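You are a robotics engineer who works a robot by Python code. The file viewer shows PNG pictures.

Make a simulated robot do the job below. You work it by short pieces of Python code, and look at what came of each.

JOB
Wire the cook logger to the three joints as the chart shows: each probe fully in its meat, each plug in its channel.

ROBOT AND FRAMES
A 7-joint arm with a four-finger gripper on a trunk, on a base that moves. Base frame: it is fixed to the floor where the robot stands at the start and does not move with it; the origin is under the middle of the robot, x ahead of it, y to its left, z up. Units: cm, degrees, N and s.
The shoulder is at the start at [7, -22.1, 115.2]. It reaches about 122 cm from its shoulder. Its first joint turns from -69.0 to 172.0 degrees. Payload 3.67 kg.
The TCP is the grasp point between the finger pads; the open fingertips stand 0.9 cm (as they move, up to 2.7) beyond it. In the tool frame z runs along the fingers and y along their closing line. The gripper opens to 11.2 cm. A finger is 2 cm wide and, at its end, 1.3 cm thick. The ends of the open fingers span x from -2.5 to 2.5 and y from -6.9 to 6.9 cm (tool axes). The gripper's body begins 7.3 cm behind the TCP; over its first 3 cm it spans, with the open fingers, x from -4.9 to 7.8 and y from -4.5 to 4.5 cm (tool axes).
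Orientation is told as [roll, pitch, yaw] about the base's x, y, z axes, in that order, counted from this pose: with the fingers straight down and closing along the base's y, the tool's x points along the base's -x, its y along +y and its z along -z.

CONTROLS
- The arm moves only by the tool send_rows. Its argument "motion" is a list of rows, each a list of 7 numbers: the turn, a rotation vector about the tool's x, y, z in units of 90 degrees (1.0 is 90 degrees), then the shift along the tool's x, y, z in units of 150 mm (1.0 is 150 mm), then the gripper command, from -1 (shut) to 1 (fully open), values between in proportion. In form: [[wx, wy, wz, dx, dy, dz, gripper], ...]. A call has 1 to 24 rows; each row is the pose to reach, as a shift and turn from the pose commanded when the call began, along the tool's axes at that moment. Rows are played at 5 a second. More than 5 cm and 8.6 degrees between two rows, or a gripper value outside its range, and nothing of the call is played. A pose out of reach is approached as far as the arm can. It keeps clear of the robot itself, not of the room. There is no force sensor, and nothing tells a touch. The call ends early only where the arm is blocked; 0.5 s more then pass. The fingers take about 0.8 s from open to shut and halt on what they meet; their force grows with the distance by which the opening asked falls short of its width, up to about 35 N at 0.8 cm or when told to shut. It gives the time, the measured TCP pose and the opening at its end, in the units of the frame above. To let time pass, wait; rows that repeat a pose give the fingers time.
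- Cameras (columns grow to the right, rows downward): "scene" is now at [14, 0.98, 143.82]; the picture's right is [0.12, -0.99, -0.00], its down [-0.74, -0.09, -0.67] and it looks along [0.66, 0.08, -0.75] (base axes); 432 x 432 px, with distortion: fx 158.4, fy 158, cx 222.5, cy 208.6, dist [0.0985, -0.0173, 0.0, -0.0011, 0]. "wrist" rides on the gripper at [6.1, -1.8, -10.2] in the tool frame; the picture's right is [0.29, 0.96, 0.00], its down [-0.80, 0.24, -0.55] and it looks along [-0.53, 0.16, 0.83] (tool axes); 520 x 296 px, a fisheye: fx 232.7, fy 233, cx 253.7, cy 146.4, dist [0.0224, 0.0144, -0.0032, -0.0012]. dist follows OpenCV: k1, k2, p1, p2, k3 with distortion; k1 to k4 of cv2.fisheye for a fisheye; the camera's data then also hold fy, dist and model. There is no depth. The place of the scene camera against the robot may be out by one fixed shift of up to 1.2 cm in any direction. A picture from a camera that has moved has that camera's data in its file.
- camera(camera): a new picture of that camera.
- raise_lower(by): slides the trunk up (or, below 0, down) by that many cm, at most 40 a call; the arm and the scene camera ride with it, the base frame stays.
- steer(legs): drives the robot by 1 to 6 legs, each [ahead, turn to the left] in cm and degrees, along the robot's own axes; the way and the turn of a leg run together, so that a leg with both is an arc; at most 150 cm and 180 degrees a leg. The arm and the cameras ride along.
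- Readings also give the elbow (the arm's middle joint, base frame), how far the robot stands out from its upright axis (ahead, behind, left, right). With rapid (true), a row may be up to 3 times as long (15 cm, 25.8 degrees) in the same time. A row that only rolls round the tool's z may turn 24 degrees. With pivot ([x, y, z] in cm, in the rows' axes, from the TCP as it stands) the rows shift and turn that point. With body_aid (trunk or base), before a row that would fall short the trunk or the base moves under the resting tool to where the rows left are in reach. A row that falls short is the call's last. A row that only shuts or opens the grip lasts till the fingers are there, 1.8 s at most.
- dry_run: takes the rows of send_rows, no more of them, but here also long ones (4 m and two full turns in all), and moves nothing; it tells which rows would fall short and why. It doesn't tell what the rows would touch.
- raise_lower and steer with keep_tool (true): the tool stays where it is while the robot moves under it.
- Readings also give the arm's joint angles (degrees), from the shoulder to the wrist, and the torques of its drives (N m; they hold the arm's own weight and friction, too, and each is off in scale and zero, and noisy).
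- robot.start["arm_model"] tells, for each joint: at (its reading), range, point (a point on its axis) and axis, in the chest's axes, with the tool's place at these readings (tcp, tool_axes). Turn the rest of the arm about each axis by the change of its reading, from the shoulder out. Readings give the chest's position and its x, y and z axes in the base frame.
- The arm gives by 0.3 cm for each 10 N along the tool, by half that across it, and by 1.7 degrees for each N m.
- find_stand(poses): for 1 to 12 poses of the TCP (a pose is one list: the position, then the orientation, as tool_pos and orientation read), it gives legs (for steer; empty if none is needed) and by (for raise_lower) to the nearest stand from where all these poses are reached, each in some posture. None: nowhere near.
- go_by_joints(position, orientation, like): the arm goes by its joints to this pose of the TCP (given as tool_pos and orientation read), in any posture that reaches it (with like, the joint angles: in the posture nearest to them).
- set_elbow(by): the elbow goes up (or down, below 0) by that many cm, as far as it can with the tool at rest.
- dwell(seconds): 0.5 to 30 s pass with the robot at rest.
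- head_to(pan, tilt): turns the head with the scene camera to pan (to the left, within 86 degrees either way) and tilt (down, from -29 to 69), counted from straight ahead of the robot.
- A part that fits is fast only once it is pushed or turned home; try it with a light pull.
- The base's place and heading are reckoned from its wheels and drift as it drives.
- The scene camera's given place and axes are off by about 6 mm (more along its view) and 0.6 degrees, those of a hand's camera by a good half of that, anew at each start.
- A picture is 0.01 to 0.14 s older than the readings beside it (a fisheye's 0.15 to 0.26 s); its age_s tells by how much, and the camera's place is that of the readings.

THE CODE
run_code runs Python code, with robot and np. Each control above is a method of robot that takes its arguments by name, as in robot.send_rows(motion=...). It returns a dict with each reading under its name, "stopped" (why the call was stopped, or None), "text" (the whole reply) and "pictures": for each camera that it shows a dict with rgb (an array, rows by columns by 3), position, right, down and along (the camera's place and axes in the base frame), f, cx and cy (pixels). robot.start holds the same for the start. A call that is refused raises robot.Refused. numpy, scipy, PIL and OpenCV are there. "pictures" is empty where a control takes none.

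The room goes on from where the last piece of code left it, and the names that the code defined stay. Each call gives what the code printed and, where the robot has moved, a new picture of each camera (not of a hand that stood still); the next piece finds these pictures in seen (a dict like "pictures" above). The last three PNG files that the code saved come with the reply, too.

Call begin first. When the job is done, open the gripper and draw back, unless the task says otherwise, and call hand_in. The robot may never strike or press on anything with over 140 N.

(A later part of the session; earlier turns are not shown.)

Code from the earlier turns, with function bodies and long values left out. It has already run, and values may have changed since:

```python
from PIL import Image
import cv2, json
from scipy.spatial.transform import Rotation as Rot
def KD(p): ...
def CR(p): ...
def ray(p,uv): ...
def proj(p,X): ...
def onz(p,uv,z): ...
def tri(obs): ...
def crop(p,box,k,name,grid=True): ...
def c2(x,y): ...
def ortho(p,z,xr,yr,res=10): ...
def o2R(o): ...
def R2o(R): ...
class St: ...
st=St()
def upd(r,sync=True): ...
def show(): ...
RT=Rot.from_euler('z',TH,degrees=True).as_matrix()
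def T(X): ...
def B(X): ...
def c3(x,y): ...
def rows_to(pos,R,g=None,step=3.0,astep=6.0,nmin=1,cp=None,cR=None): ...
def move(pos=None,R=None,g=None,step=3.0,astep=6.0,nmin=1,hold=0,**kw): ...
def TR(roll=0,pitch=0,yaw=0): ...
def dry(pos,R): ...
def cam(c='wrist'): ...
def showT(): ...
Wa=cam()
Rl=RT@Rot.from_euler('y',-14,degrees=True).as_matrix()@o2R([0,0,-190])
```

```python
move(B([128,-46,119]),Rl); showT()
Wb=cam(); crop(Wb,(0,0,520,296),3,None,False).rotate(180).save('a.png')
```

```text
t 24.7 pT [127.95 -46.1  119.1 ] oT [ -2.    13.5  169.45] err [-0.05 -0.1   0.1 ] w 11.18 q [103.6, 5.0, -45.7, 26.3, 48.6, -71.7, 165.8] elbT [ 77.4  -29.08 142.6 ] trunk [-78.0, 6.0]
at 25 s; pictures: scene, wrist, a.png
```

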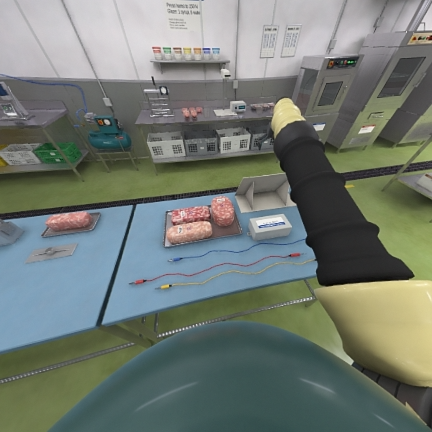

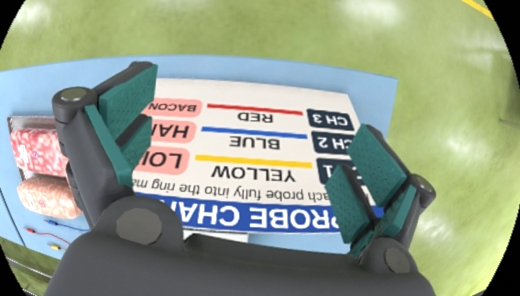

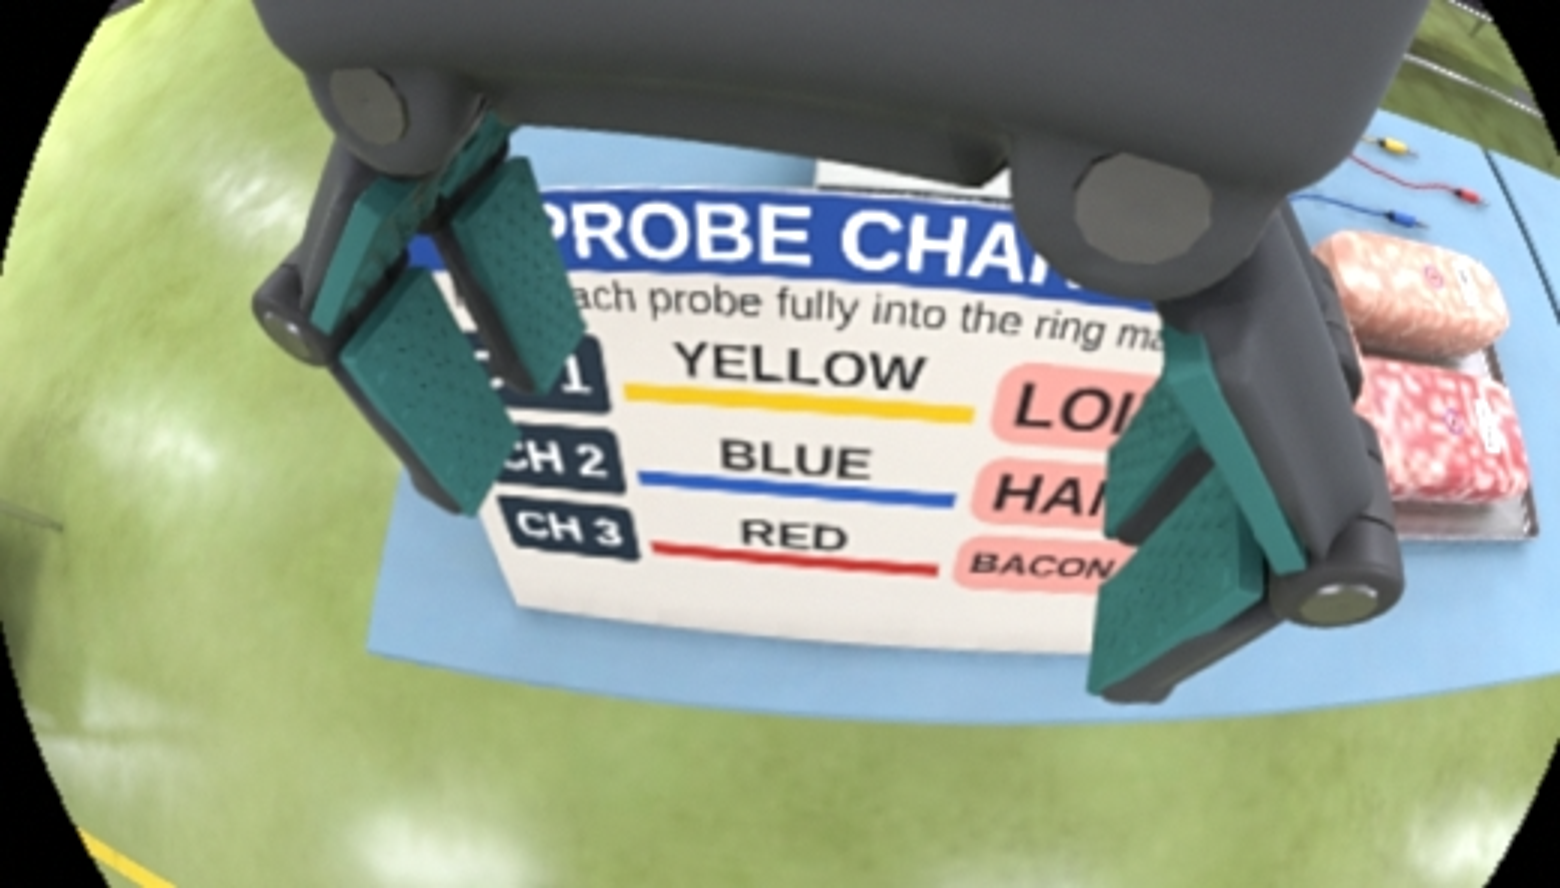

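```python
move(B([127,-33,119]),RT@Rot.from_euler('y',-14,degrees=True).as_matrix()@o2R([0,0,-185])); Wc=cam()
crop(Wc,(0,0,520,296),3,None,False).rotate(180).save('a.png')
move(B([119,-8,115]),RT@Rot.from_euler('y',-18,degrees=True).as_matrix()@o2R([0,0,-180])); Wd=cam(); showT()
crop(Wd,(0,0,520,296),3,None,False).rotate(180).save('b.png')
```

```text
t 29.1 pT [118.94  -8.12 115.07] oT [  0.3   17.9  179.95] err [-0.06 -0.12  0.07] w 11.18 q [124.2, -21.3, -16.1, 69.5, 32.5, -41.8, 170.8] elbT [ 69.24  -4.17 157.72] trunk [-78.0, 6.0]
at 29 s; pictures: scene, wrist, a.png, b.png
```

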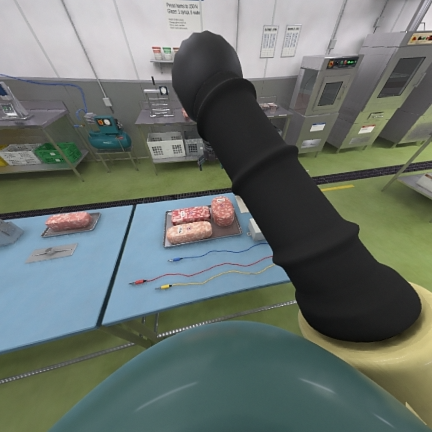

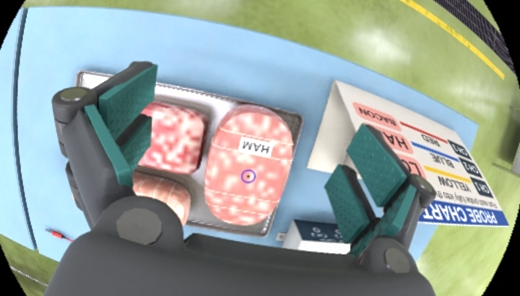

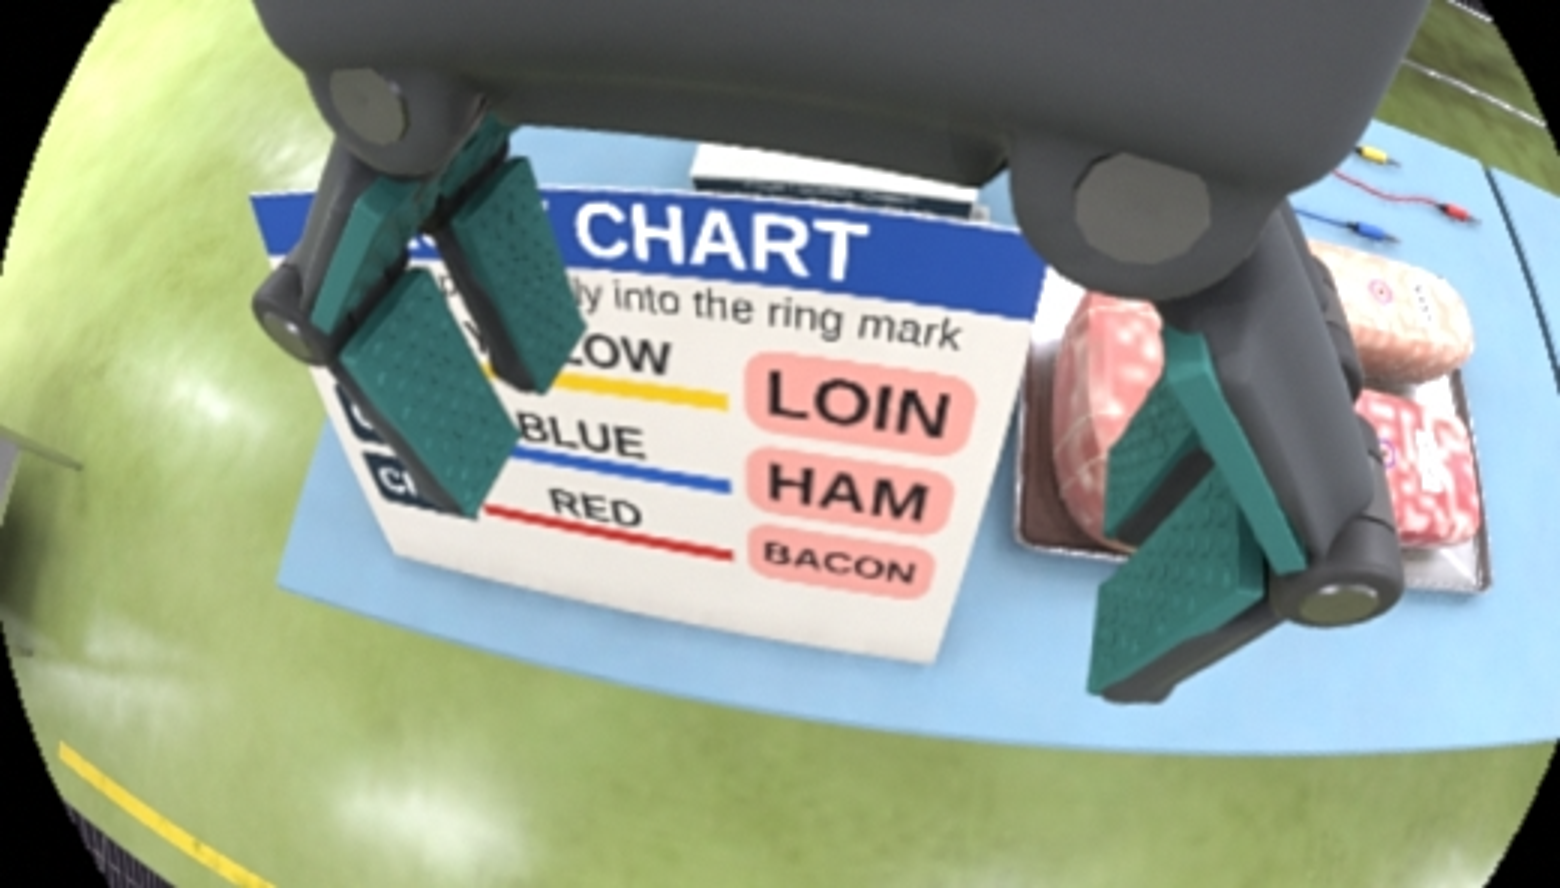

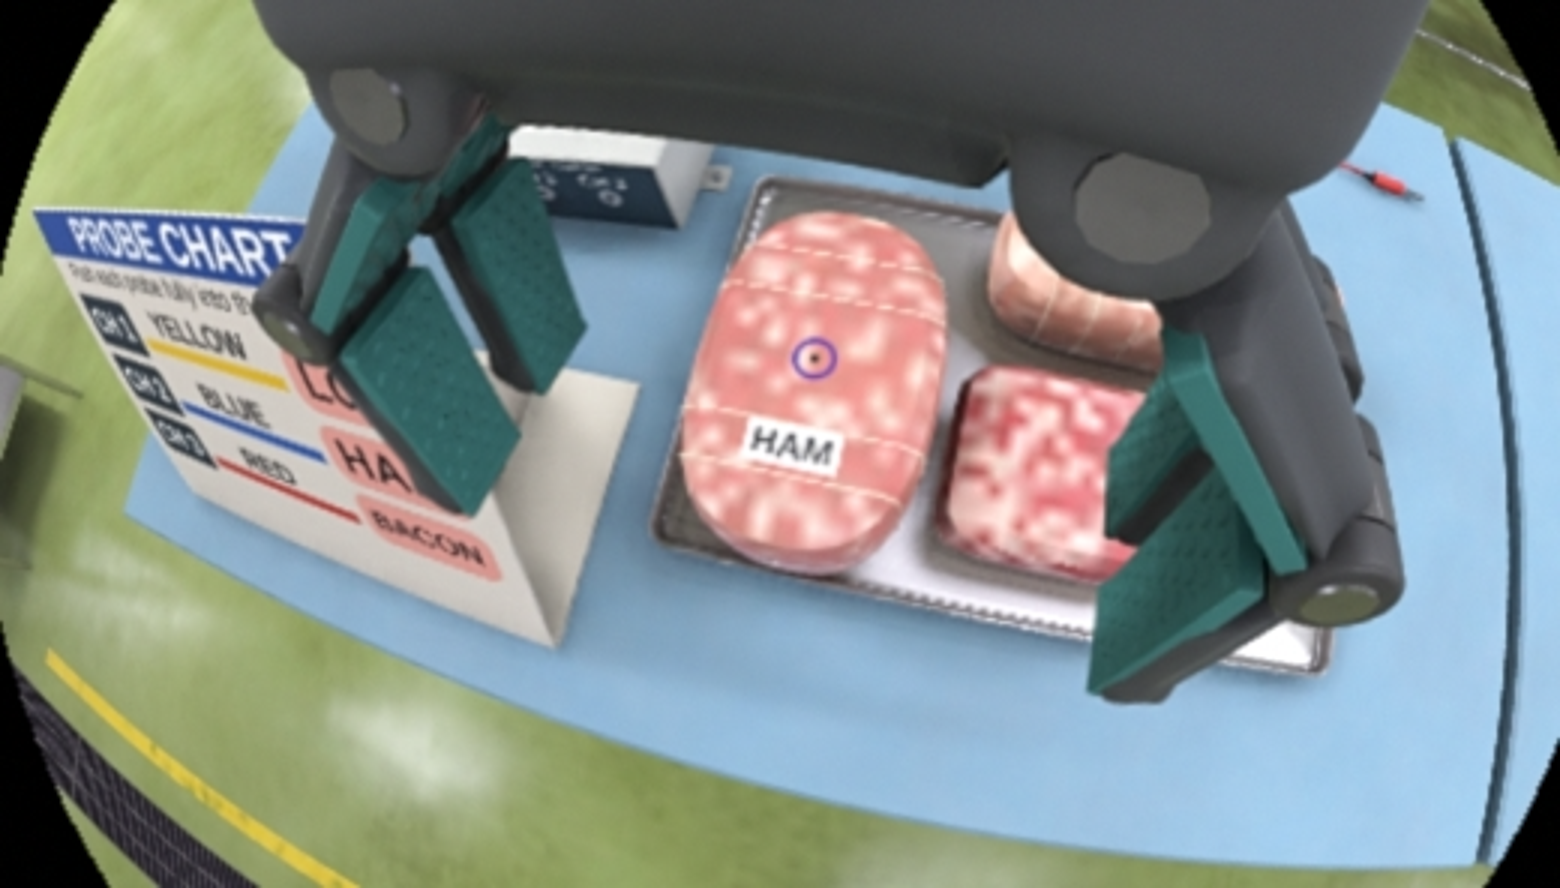

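```python
def Ry(a): return Rot.from_euler('y',a,degrees=True).as_matrix()
def Rx(a): return Rot.from_euler('x',a,degrees=True).as_matrix()
def Rz(a): return Rot.from_euler('z',a,degrees=True).as_matrix()
def snap():
    r=robot.camera(camera='wrist'); p=r['pictures']['wrist']
    p=dict(p); p['tp']=np.array(r['tool_pos'],float) if 'tool_pos' in r else st.p.copy(); p['tR']=o2R(r['orientation']) if 'orientation' in r else st.R.copy()
    return p
import time
MV=[]
for pos,R in [([108,6,108],RT@Ry(-18)@o2R([0,0,-180])),([98,4,108],RT@Ry(-5)@o2R([0,0,-135])),([100,-2,108],RT@o2R([0,0,-90]))]:
    move(B(pos),R); robot.dwell(seconds=0.5); MV.append(snap())
showT()
print(robot.camera(camera='wrist')['text'])
for i,p in enumerate(MV): crop(p,(0,0,520,296),3,'abc'[i]+'.png')
```

```text
ERR 18.1739725712649 0.29773661183006045 time_s: 29.8
tool_pos: [116.58, 21.99, 114.55]
orientation: [0.2, 17.8, -165.8]
grip_width: 11.18
joint angles: [124.8, -21.0, -13.9, 70.5, 30.3, -40.5, 172.3]
joint torques: [74.42, 5.5, -6.44, -13.1, 0.41, 0.42, 0.04]
elbow: [67.98, 12.94, 158.7]
out of reach, approached as far as the arm can: row 1 (row 1: the arm would meet the robot's body; short by 1.6 cm and 0.0 degrees)
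joints allow a turn about the tool's z of: [0.0, -360.0]
trunk travel left (down, up): [-78.0, 6.0]
robot x, y, heading: [18.98, 5.01, 14.2]
stands out: [103.2, 28.0, 30.0, 30.8]
chest position: [19.37, 4.91, 133.13]
chest axes: [[0.9691, 0.2467, -0.0004], [-0.2467, 0.9691, 0.0001], [0.0004, 0.0, 1.0]]
head pan, tilt: [-10.0, 44.9]
Traceback (most recent call last):
  File "code12", line 12, in <module>
    move(B(pos),R); robot.dwell(seconds=0.5); MV.append(snap())
    ~~~~^^^^^^^^^^
  File "code7", line 20, in move
    print('ERR',err,ea,r['text']); st.cp=st.p.copy(); st.cR=st.R.copy(); raise RuntimeError('move short')
                                                                         ^^^^^^^^^^^^^^^^^^^^^^^^^^^^^^^^
RuntimeError: move short
at 30 s; pictures: scene, wrist
```

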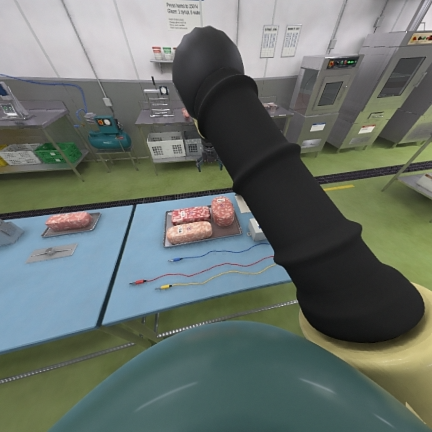

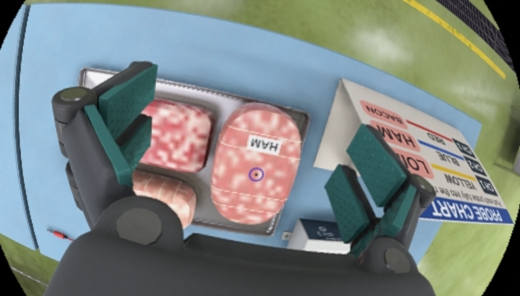

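```python
AM=robot.start['arm_model']; q0=np.array(AM['at']); QR=np.array(AM['range']); PT=np.array(AM['point']); AX=np.array(AM['axis']); AX/=np.linalg.norm(AX,axis=1)[:,None]
tR0=np.array(AM['tool_axes']).T; U,_,Vt=np.linalg.svd(tR0); tR0=U@Vt
def fk(q,full=False):
    R=np.eye(3); t=np.zeros(3); pts=[]
    for i in range(7):
        pts.append(R@PT[i]+t)
        Ri=Rot.from_rotvec(AX[i]*np.radians(q[i]-q0[i])).as_matrix()
        t=R@(PT[i]-Ri@PT[i])+t; R=R@Ri
    p=R@np.array(AM['tcp'])+t
    return (p,R@tR0,np.array(pts)) if full else (p,R@tR0)
def chest():
    return np.array(st.r['chest position']),np.array(st.r['chest axes']).T
c,C=chest(); p,R=fk(st.r['joint angles']); print(c+C@p,st.p,R2o(C@R),st.r['orientation'])
from scipy.optimize import least_squares
def ik(pos,R,qs,dz=0,dxy=(0,0),wq=0.003):
    c,C=chest(); c=c+np.array([dxy[0],dxy[1],dz]); pc=C.T@(np.array(pos)-c); Rc=C.T@R
    qs=np.clip(qs,QR[:,0]+2.1,QR[:,1]-2.1)
    def f(q):
        p,Rr=fk(q); return np.r_[p-pc,Rot.from_matrix(Rr.T@Rc).as_rotvec(degrees=True)*.5,wq*(q-qs)]
    s=least_squares(f,qs,bounds=(QR[:,0]+2,QR[:,1]-2))
    pts=fk(s.x,True)[2]@C.T+c
    return s.x,np.linalg.norm(s.fun[:6]),T(pts[3]),T(pts[5])
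print(T(c))
print(dry(B([108,-6,110]),RT@Ry(-10)@o2R([0,0,-120])))
print(robot.set_elbow(by=-10)['text'])
```

```text
[116.45  22.12 114.43] [116.58  21.99 114.55] [   0.22   17.76 -165.84] [0.2, 17.8, -165.8]
[ 19.98  -0.01 133.13]
every row is in reach
time_s: 30.2
tool_pos: [116.57, 21.97, 114.56]
orientation: [0.1, 17.8, -165.9]
grip_width: 11.18
joint angles: [124.8, -20.9, -13.9, 70.4, 30.4, -40.5, 172.3]
joint torques: [75.15, 5.14, -6.32, -12.98, 0.4, 0.46, 0.03]
elbow: [67.98, 12.94, 158.7]
out of reach, approached as far as the arm can: row 1
trunk travel left (down, up): [-78.0, 6.0]
robot x, y, heading: [18.98, 5.01, 14.2]
stands out: [103.2, 28.0, 30.0, 30.8]
chest position: [19.35, 4.91, 133.13]
chest axes: [[0.9691, 0.2466, -0.0002], [-0.2466, 0.9691, 0.0001], [0.0002, 0.0, 1.0]]
head pan, tilt: [-10.0, 44.9]
at 30 s; pictures: scene, wrist
```

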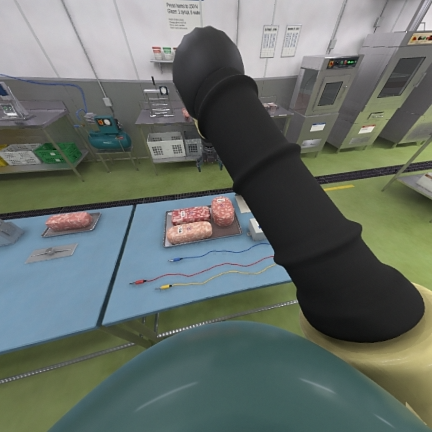

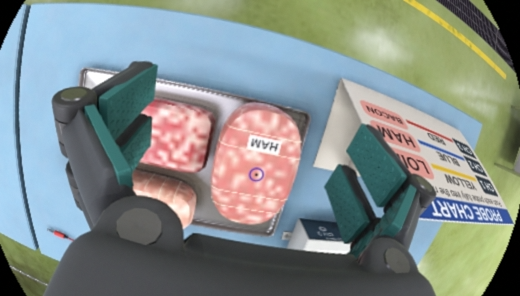

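```python
MV=[Wd]
Wd['tp']=None
robot.dwell(seconds=.5); MV=[snap()]
move(B([106,-12,112]),RT@Ry(-8)@o2R([0,0,-130])); robot.dwell(seconds=.5); MV.append(snap()); showT()
move(B([100,-22,114]),TR(0,0,-90)); robot.dwell(seconds=.5); MV.append(snap()); showT()
r=upd(robot.set_elbow(by=-15)); showT()
print(robot.camera(camera='wrist')['text'])
for i,p in enumerate(MV[1:]): crop(p,(0,0,520,296),3,'abc'[i]+'.png')
```

```text
t 33.0 pT [106.07 -11.88 112.15] oT [   6.3     5.1  -129.45] err [0.07 0.12 0.15] w 11.18 q [133.3, -11.9, -1.7, 88.7, 13.7, -37.0, 127.5] elbT [ 66.54 -11.34 165.36] trunk [-78.0, 6.0]
t 35.4 pT [ 99.9  -21.76 113.91] oT [  0.2    0.1  -89.95] err [-0.1   0.24 -0.09] w 11.18 q [137.5, 2.1, 2.3, 95.1, -4.5, -42.4, 93.4] elbT [ 64.7  -24.   169.07] trunk [-78.0, 6.0]
t 38.4 pT [ 99.88 -21.8  113.94] oT [  0.2    0.   -89.95] err [0. 0. 0.] w 11.18 q [121.7, 36.0, 46.5, 95.0, -64.8, -66.5, 133.9] elbT [ 65.54 -50.24 153.85] trunk [-78.0, 6.0]
taken
at 38 s; pictures: scene, wrist, a.png, b.png
```

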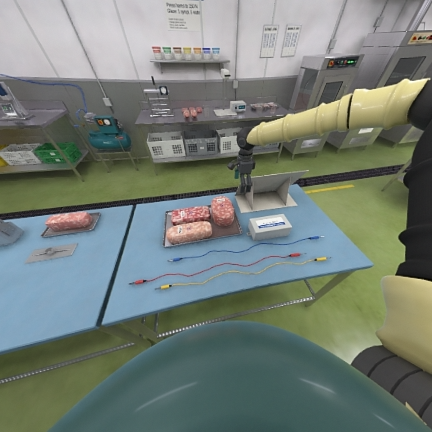

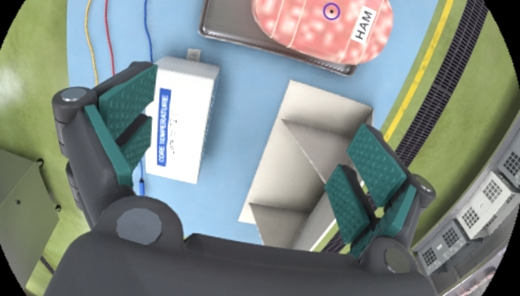

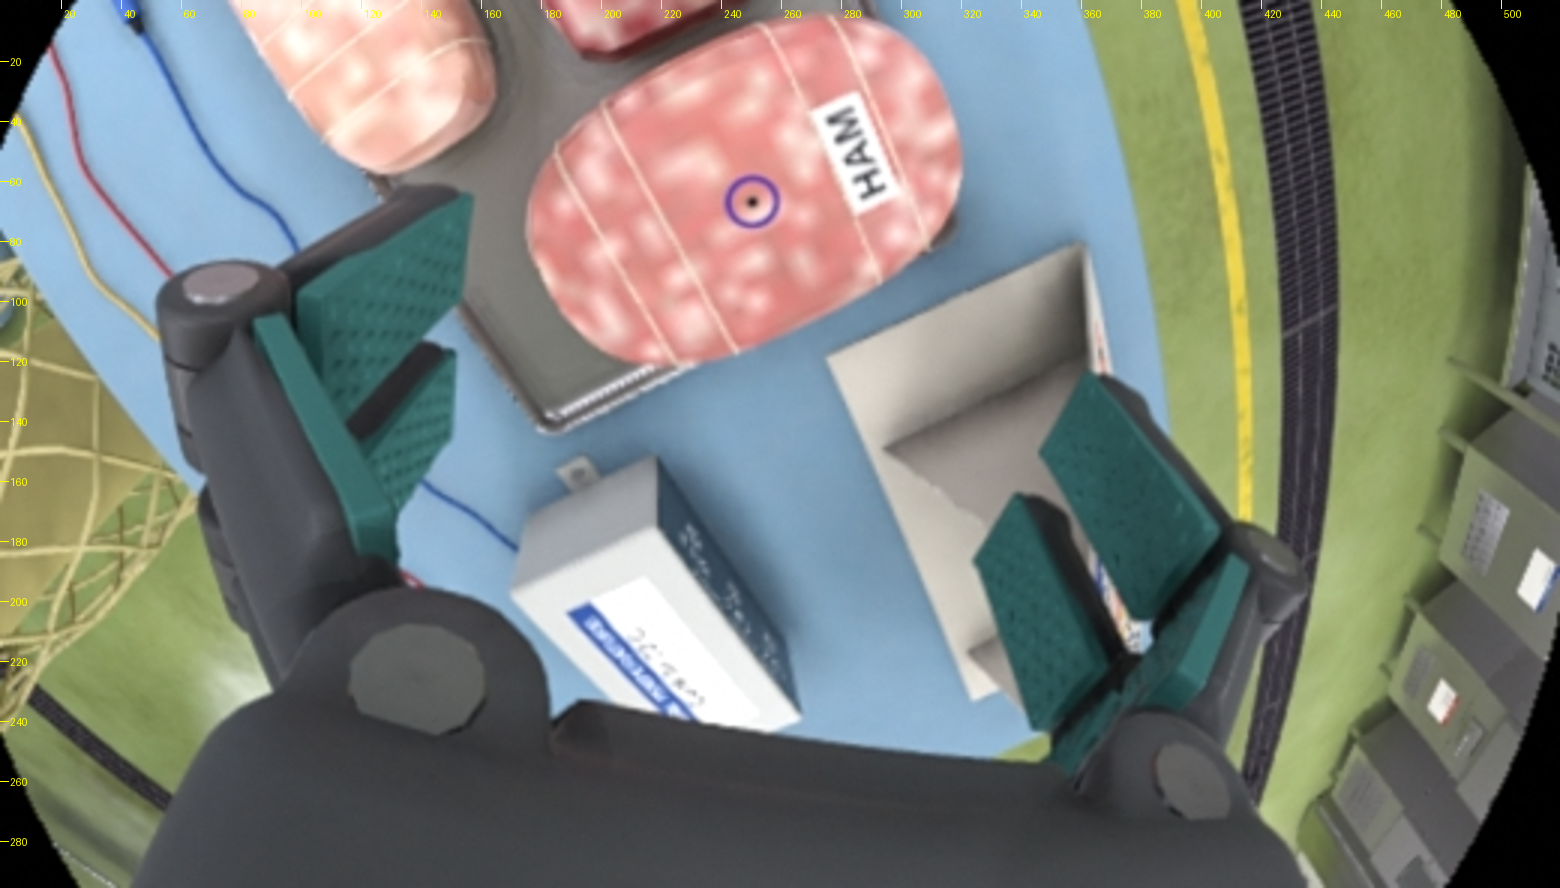

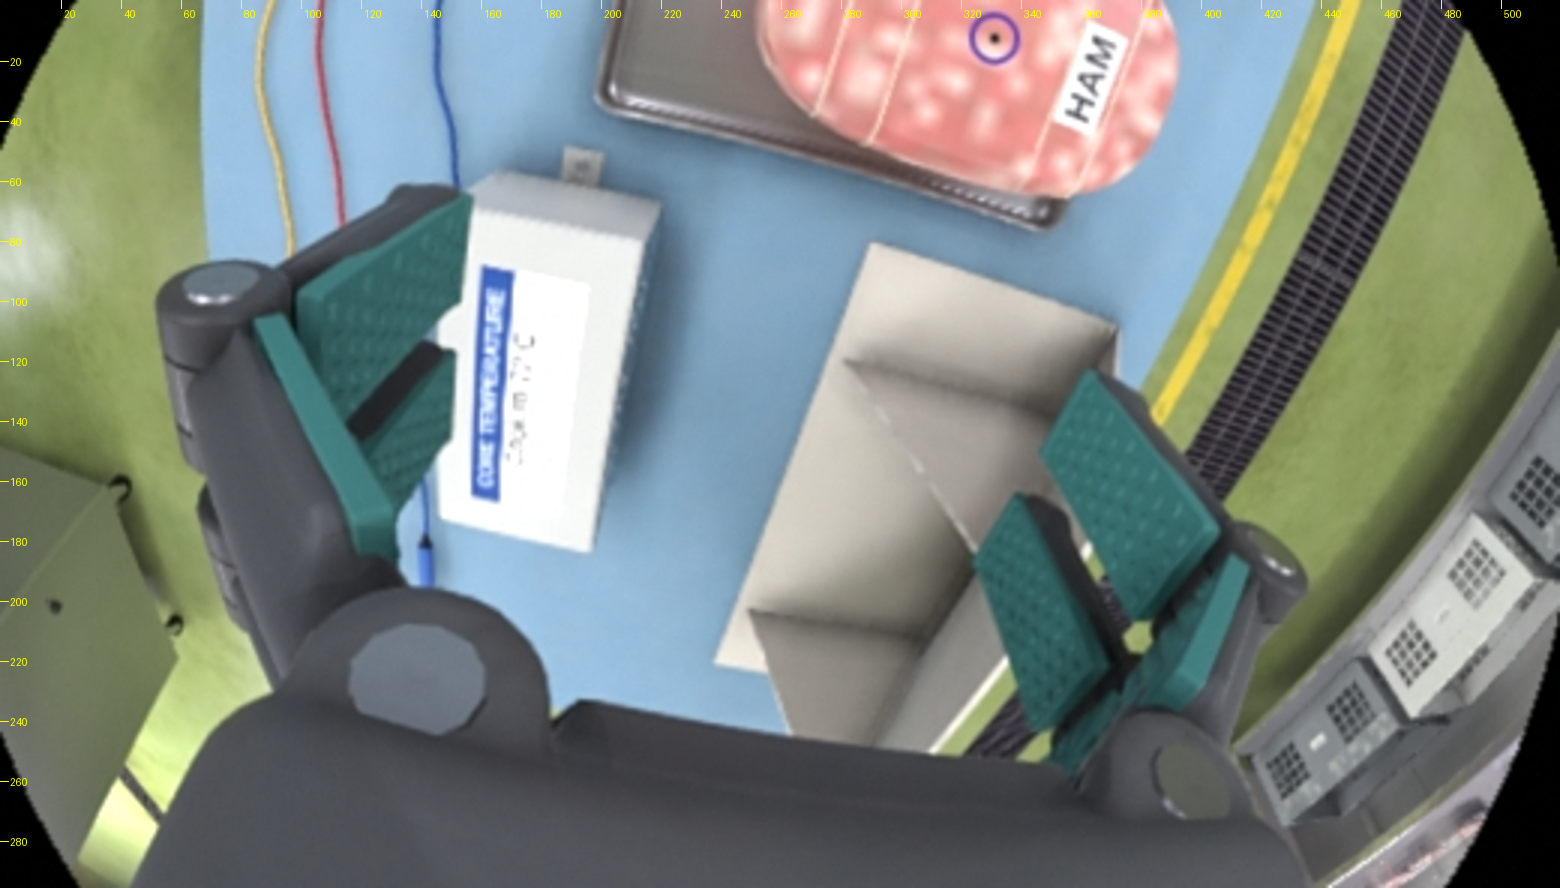

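```python
def snap(w=0.5):
    if w: upd(robot.dwell(seconds=w),sync=False)
    p=dict(robot.camera(camera='wrist')['pictures']['wrist']); p['tp']=st.p.copy(); p['tR']=st.R.copy()
    return p
MV.append(snap())
new=[]
for pos,R in [([100,0,108],TR(0,0,-90)),([98,6,104],RT@Ry(-10)@o2R([0,0,-120])),([98,6,104],RT@Ry(-10)@o2R([0,0,-60])),([100,2,104],RT@Ry(-10)@o2R([0,0,0])),([99,3,104],RT@Ry(-35)@o2R([0,0,15])),([100,0,104],RT@Ry(-10)@o2R([0,0,60]))]:
    move(B(pos),R); new.append(snap()); showT()
MV+=new
def sheet(ps,name,k=1.5,cols=2):
    ims=[cv2.resize(p['rgb'] if isinstance(p,dict) else p,None,fx=k,fy=k,interpolation=cv2.INTER_CUBIC) for p in ps]
    while len(ims)%cols: ims.append(ims[0]*0)
    Image.fromarray(np.vstack([np.hstack(ims[i:i+cols]) for i in range(0,len(ims),cols)])).save(name)
sheet(new,'a.png')
```

```text
t 41.4 pT [100.01  -0.04 108.06] oT [  0.    -0.1  -90.05] err [ 0.01 -0.04  0.06] w 11.18 q [114.3, 16.6, 50.5, 89.3, -62.8, -61.2, 147.2] elbT [ 74.06 -33.99 152.02] trunk [-78.0, 6.0]
t 44.1 pT [ 98.26   6.1  104.03] oT [   8.5     4.8  -119.75] err [0.26 0.1  0.03] w 11.18 q [127.9, -7.4, 24.8, 94.4, -38.2, -30.8, 172.5] elbT [ 69.86 -13.74 161.87] trunk [-78.0, 6.0]
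t 47.8 pT [ 97.96   6.09 104.18] oT [  8.5   -4.7  -60.15] err [-0.04  0.09  0.18] w 11.18 q [125.1, -1.9, 30.6, 94.6, -50.9, -35.2, 120.9] elbT [ 71.02 -18.59 160.56] trunk [-78.0, 6.0]
t 50.9 pT [100.02   1.97 104.01] oT [ 0.2  -9.8  -0.15] err [ 0.02 -0.03  0.01] w 11.18 q [119.8, 8.4, 38.2, 93.9, -64.8, -43.1, 65.0] elbT [ 73.26 -27.56 156.51] trunk [-78.0, 6.0]
t 53.0 pT [ 98.94   2.95 104.08] oT [-10.4  -33.4   17.95] err [-0.06 -0.05  0.08] w 11.18 q [128.5, -4.4, 25.8, 107.0, -115.2, -28.6, 109.4] elbT [ 69.52 -16.76 162.78] trunk [-78.0, 6.0]
t 55.6 pT [100.    -0.   104.17] oT [-8.3  -5.   60.15] err [-0.   -0.    0.17] w 11.18 q [120.3, 10.0, 37.2, 94.9, -65.0, -42.5, 4.0] elbT [ 73.06 -28.78 156.7 ] trunk [-78.0, 6.0]
at 56 s; pictures: scene, wrist, a.png
```

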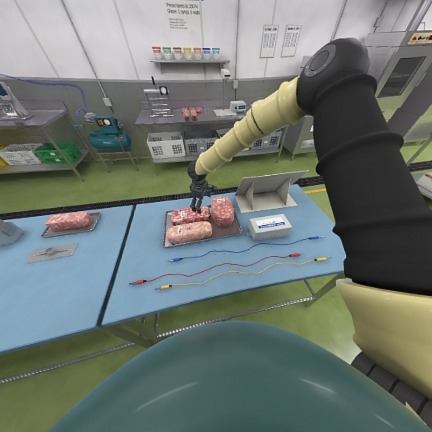

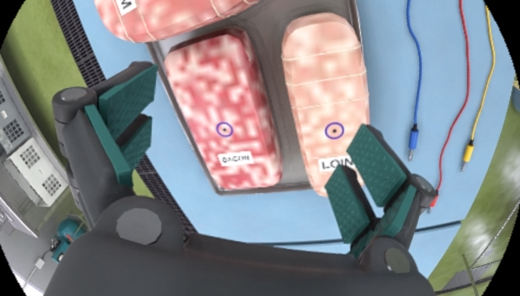

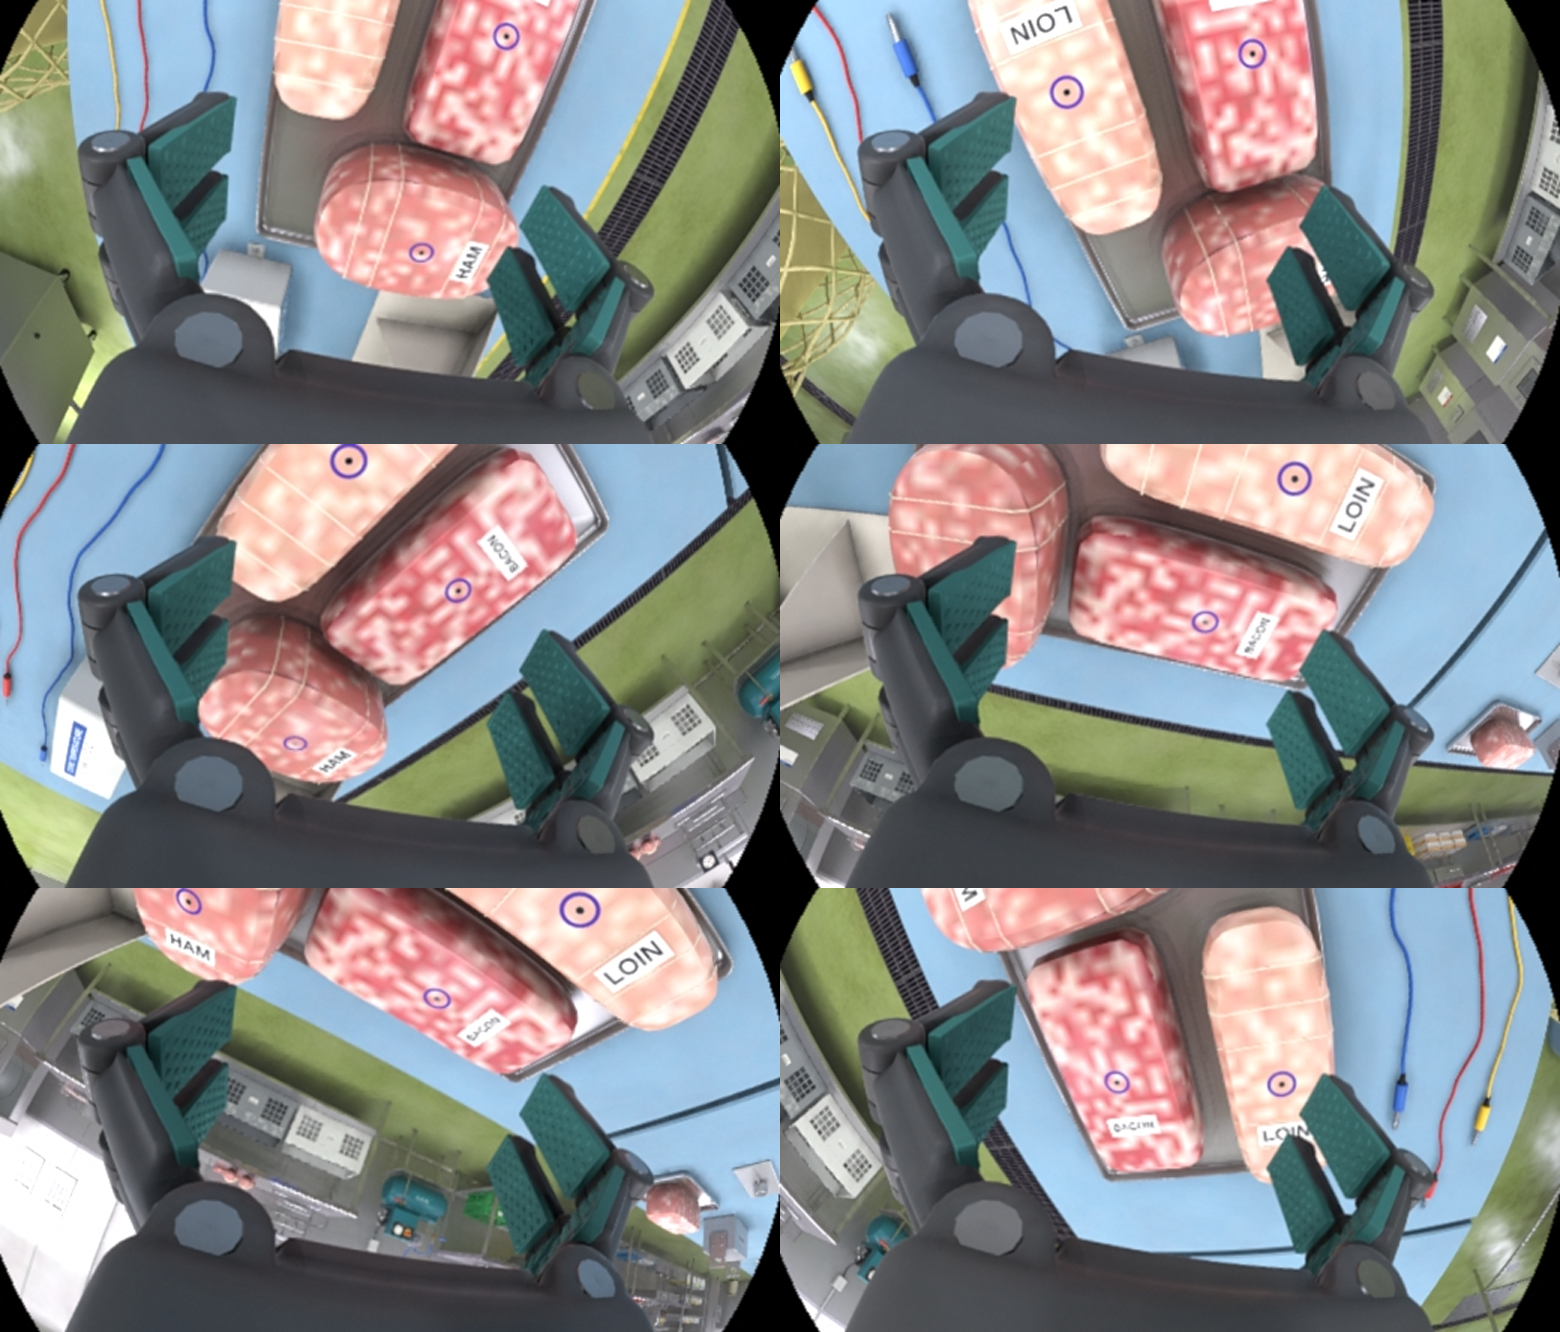

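```python
def sh(i,x,y): return ((x-780*(i%2))/1.5-.2,(y-444*(i//2))/1.5-.2)
n0=4
obs0={'ham':[(0,(255.5,174.5)),(1,(250,66.5)),(2,(331,12.5)),(3,(331,11)),(n0+0,sh(0,421,252)),(n0+2,sh(2,295,743)),(n0+4,sh(4,188,901))],
'bacon':[(n0+0,sh(0,506,36)),(n0+1,sh(1,1252,53)),(n0+2,sh(2,458,590)),(n0+3,sh(3,1205,621)),(n0+4,sh(4,437,998)),(n0+5,sh(5,1117,1082))],
'loin':[(n0+1,sh(1,1066,92)),(n0+2,sh(2,348,460)),(n0+3,sh(3,1294,478)),(n0+4,sh(4,579,910)),(n0+5,sh(5,1281,1083))]}
def patch(p,X,e1,e2,half=2.0,res=0.04):
    a=np.arange(-half,half+1e-6,res); A,Bb=np.meshgrid(a,a)
    P=X+A.reshape(-1,1)*e1+Bb.reshape(-1,1)*e2
    uv=proj(p,P).astype(np.float32).reshape(A.shape+(2,))
    return cv2.remap(p['rgb'],uv[...,0],uv[...,1],cv2.INTER_CUBIC,borderMode=cv2.BORDER_REPLICATE),A,Bb
def ringfit(p,uv,z):
    X=onz(p,uv,z); im,A,Bb=patch(p,X,np.array([1.,0,0]),np.array([0,1.,0]),1.9,0.05)
    v=im[...,0].astype(float)
    def f(x):
        r=np.hypot(A-x[0],Bb-x[1])
        return (x[2]-x[3]*np.exp(-((r-x[4])/x[5])**2)-x[6]*np.exp(-(r/x[7])**2)-v).ravel()
    s=least_squares(f,[0,0,230,100,1.1,.2,150,.22],loss='soft_l1',f_scale=15)
    return proj(p,X+[s.x[0],s.x[1],0]),s.x
OBS={}
for k,o in obs0.items():
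    X,e=tri([(MV[i],uv) for i,uv in o]); OBS[k]=[]
    for i,uv in o:
        u2,x=ringfit(MV[i],uv,X[2]); OBS[k].append((MV[i],u2)); print(k,i,np.array(uv),u2,x[[4,7]])
    X,e=tri(OBS[k]); print(k,T(X),e)
def corr(p,x):
    q=dict(p); C=CR(p); q['position']=np.array(p['position'])+C@x[:3]; C2=C@Rot.from_rotvec(x[3:6],degrees=True).as_matrix()
    q['right'],q['down'],q['along']=C2.T; return q
def bundle(OBS,x0=np.zeros(6)):
    ks=list(OBS); X0=np.concatenate([tri(OBS[k])[0] for k in ks])
    def f(x):
        r=[(proj(corr(p,x),x[6+3*j:9+3*j])-uv)/0.4 for j,k in enumerate(ks) for p,uv in OBS[k]]
        return np.r_[np.concatenate(r),x[:3]/0.3,x[3:6]/0.35]
    s=least_squares(f,np.r_[x0,X0]); cov=np.linalg.inv(s.jac.T@s.jac); sd=np.sqrt(np.diag(cov))
    print('cal',s.x[:6],'sd',sd[:6],'rms px',np.sqrt(np.mean(s.fun[:-6]**2))*.4)
    for j,k in enumerate(ks): print(k,T(s.x[6+3*j:9+3*j]),sd[6+3*j:9+3*j])
    return s.x[:6],{k:s.x[6+3*j:9+3*j] for j,k in enumerate(ks)},s
CAL,PTS,s_=bundle(OBS); print(s_.fun*.4)
```

```text
ham 0 [255.5 174.5] [255.94 174.19] [1.04 0.27]
ham 1 [250.   66.5] [250.37  66.88] [1.04 0.25]
ham 2 [331.   12.5] [331.1   12.31] [1.04 0.24]
ham 3 [331  11] [331.18  11.76] [1.05 0.24]
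ham 4 [280.47 167.8 ] [280.51 168.11] [1.04 0.26]
ham 6 [196.47 199.13] [196.32 199.39] [1.04 0.29]
ham 8 [125.13   8.47] [125.31   8.68] [1.05 0.24]
ham [107.91 -12.68  92.65] [array([0.2, 0.6]), array([-0.1,  0.1]), array([-0.1,  0.1]), array([-0.1,  0.5]), array([0.1, 0.1]), array([ 0.5, -0.1]), array([0.9, 0.4])]
bacon 4 [337.13  23.8 ] [337.17  23.85] [1.06 0.23]
bacon 5 [314.47  35.13] [314.54  35.43] [1.05 0.22]
bacon 6 [305.13  97.13] [305.06  97.44] [1.06 0.24]
bacon 7 [283.13 117.8 ] [283.08 118.34] [ 1.06 -0.24]
bacon 8 [291.13  73.13] [290.86  73.41] [1.05 0.25]
bacon 9 [224.47 129.13] [224.13 129.24] [1.05 0.23]
bacon [108.8    7.84  88.24] [array([-0. ,  0.8]), array([0.4, 0.1]), array([ 0.2, -0.4]), array([ 0.2, -0.1]), array([ 0.2, -0.1]), array([0.2, 0.3])]
loin 5 [190.47  61.13] [190.74  61.09] [1.05 0.2 ]
loin 6 [231.8   10.47] [232.11  10.87] [1.06 0.21]
loin 7 [342.47  22.47] [342.73  22.86] [1.06 0.22]
loin 8 [385.8   14.47] [386.15  14.47] [1.06 0.21]
loin 9 [333.8 129.8] [334.08 130.45] [1.05 0.23]
loin [94.56  8.81 89.96] [array([0.4, 0.2]), array([ 0. , -0.6]), array([-0.1,  0.3]), array([-0.4, -0.2]), array([0.3, 0.1])]
cal [-0.   -0.11  0.08 -0.23  0.08  0.01] sd [0.09 0.09 0.07 0.15 0.17 0.1 ] rms px 0.20888122326284037
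ham [107.95 -12.71  92.62] [0.03 0.03 0.09]
bacon [108.73   7.82  88.35] [0.05 0.04 0.11]
loin [94.6   8.79 90.  ] [0.03 0.03 0.11]
[ 0.13  0.21 -0.09 -0.19  0.02 -0.16  0.05  0.28 -0.03  0.03  0.17 -0.16 -0.1  -0.04 -0.11  0.39  0.33  0.05 -0.04 -0.43  0.06 -0.15 -0.01 -0.09 -0.04  0.4
  0.22  0.15 -0.24 -0.59 -0.07  0.26 -0.25 -0.03  0.04  0.17 -0.01 -0.15  0.11 -0.27  0.09  0.01]
at 56 s; pictures: none, as the robot has not moved
```

```python
def cw(p): return corr(p,CAL)
def r3(x,y): return (520-x/3-.5,296-y/3-.5)
def n3(x,y): return (x/3-.5,y/3-.5)
def t3(name,obs):
    X,e=tri([(cw(p),uv) for p,uv in obs]); print(name,T(X),np.array(e).ravel()); return T(X)
t3('chart top -v',[(Wa,n3(1371,419)),(Wd,r3(35,208)),(Wc,r3(250,193))])
t3('chart bottom -v',[(Wb,r3(517,605)),(Wd,r3(192,492)),(Wc,r3(395,553))])
t3('chart bottom +v',[(Wd,r3(557,650)),(Wc,r3(935,664)),(MV[1],n3(1082,243)),(MV[2],n3(1117,327))])
t3('base +v',[(Wd,r3(640,383)),(MV[1],n3(826,357)),(MV[2],n3(871,241))])
t3('base -v',[(Wa,n3(1108,278)),(MV[1],n3(973,700)),(MV[2],n3(714,663))])
t3('gusset +v',[(MV[1],n3(884,450)),(MV[2],n3(845,360))])
t3('gusset -v',[(Wa,n3(1040,206)),(MV[1],n3(968,652)),(MV[2],n3(749,609))])
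t3('log top far +v',[(Wa,n3(503,166)),(MV[1],n3(658,526)),(MV[2],n3(641,238))])
t3('log top far -v',[(Wa,n3(822,323)),(MV[1],n3(802,718)),(MV[2],n3(591,552))])
t3('log bot far +v',[(Wa,n3(546,144)),(MV[1],n3(657,457)),(MV[2],n3(661,204))])
t3('log top near -v',[(Wa,n3(741,449)),(MV[2],n3(440,518))])
for z in (106,107,108): print(T(onz(cw(Wc),r3(1040,232),z)),T(onz(cw(Wb),r3(800,190),z)))
```

```text
chart top -v [113.37 -68.01 108.68] [-0.2  1.4  0.9 -0.8 -1.2 -0.1]
chart bottom -v [128.47 -67.75  83.07] [ 0.1  1.   0.1 -0.5 -0.1 -0.3]
chart bottom +v [127.6  -25.82  82.37] [ 0.5  0.4  0.2 -0.   0.2 -0.5  0.  -0.4]
base +v [108.44 -25.93  82.85] [ 0.6 -0.1 -0.4 -0.   0.2 -0.4]
base -v [109.44 -68.2   82.31] [ 0.1 -0.2 -0.3 -0.1  0.   0.2]
gusset +v [109.7  -34.26  83.  ] [-0.2 -0.1  0.1  0.2]
gusset -v [110.4  -59.56  82.66] [ 0.2 -0.6 -0.6 -0.2 -0.   0.5]
log top far +v [ 95.51 -27.58  90.21] [ 0.  -0.6 -1.3 -0.4  0.2  1.5]
log top far -v [ 96.43 -49.12  90.43] [-0.2  0.2  0.1 -0.3 -0.   0.2]
log bot far +v [ 95.47 -27.87  82.16] [-0.2 -0.3 -0.4 -0.5 -0.4  1. ]
log top near -v [ 85.63 -49.77  90.16] [ 0.  -0.2 -0.1  0. ]
[110.37 -26.25 106.  ] [110.66 -48.36 106.  ]
[111.21 -26.47 107.  ] [111.53 -48.23 107.  ]
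[112.04 -26.7  108.  ] [112.4 -48.1 108. ]
at 56 s; pictures: none, as the robot has not moved
```

```python
move(B([96,-15,112]),TR(0,0,100)); showT()
move(B([96,-36,114]),TR(0,0,170)); showT()
move(B([97,-38,104]),TR(0,0,180)); showT()
LV=[snap()]
upd(robot.head_to(pan=-25,tilt=45),sync=False)
S=cam('scene'); crop(S,(150,90,330,250),7,'a.png'); crop(LV[0],(0,0,520,296),3,'b.png')
```

```text
t 57.6 pT [ 96.07 -14.93 112.23] oT [ -0.2   -0.1  100.05] err [0.07 0.07 0.23] w 11.18 q [124.3, 30.0, 42.6, 101.0, -62.5, -59.6, -49.2] elbT [ 66.69 -45.48 156.98] trunk [-78.0, 6.0]
t 60.5 pT [ 96.12 -36.05 114.  ] oT [ -0.2   -0.2  170.05] err [ 0.12 -0.05 -0.  ] w 11.18 q [124.5, 50.6, 45.1, 98.9, -70.5, -71.0, -133.5] elbT [ 57.27 -60.66 151.04] trunk [-78.0, 6.0]
t 61.9 pT [ 97.14 -38.09 104.12] oT [  -0.1    -0.4  -179.95] err [ 0.14 -0.09  0.12] w 11.18 q [116.2, 50.5, 44.1, 96.2, -74.5, -64.4, -144.6] elbT [ 59.6  -60.59 146.37] trunk [-78.0, 6.0]
at 64 s; pictures: scene, wrist, a.png, b.png
```

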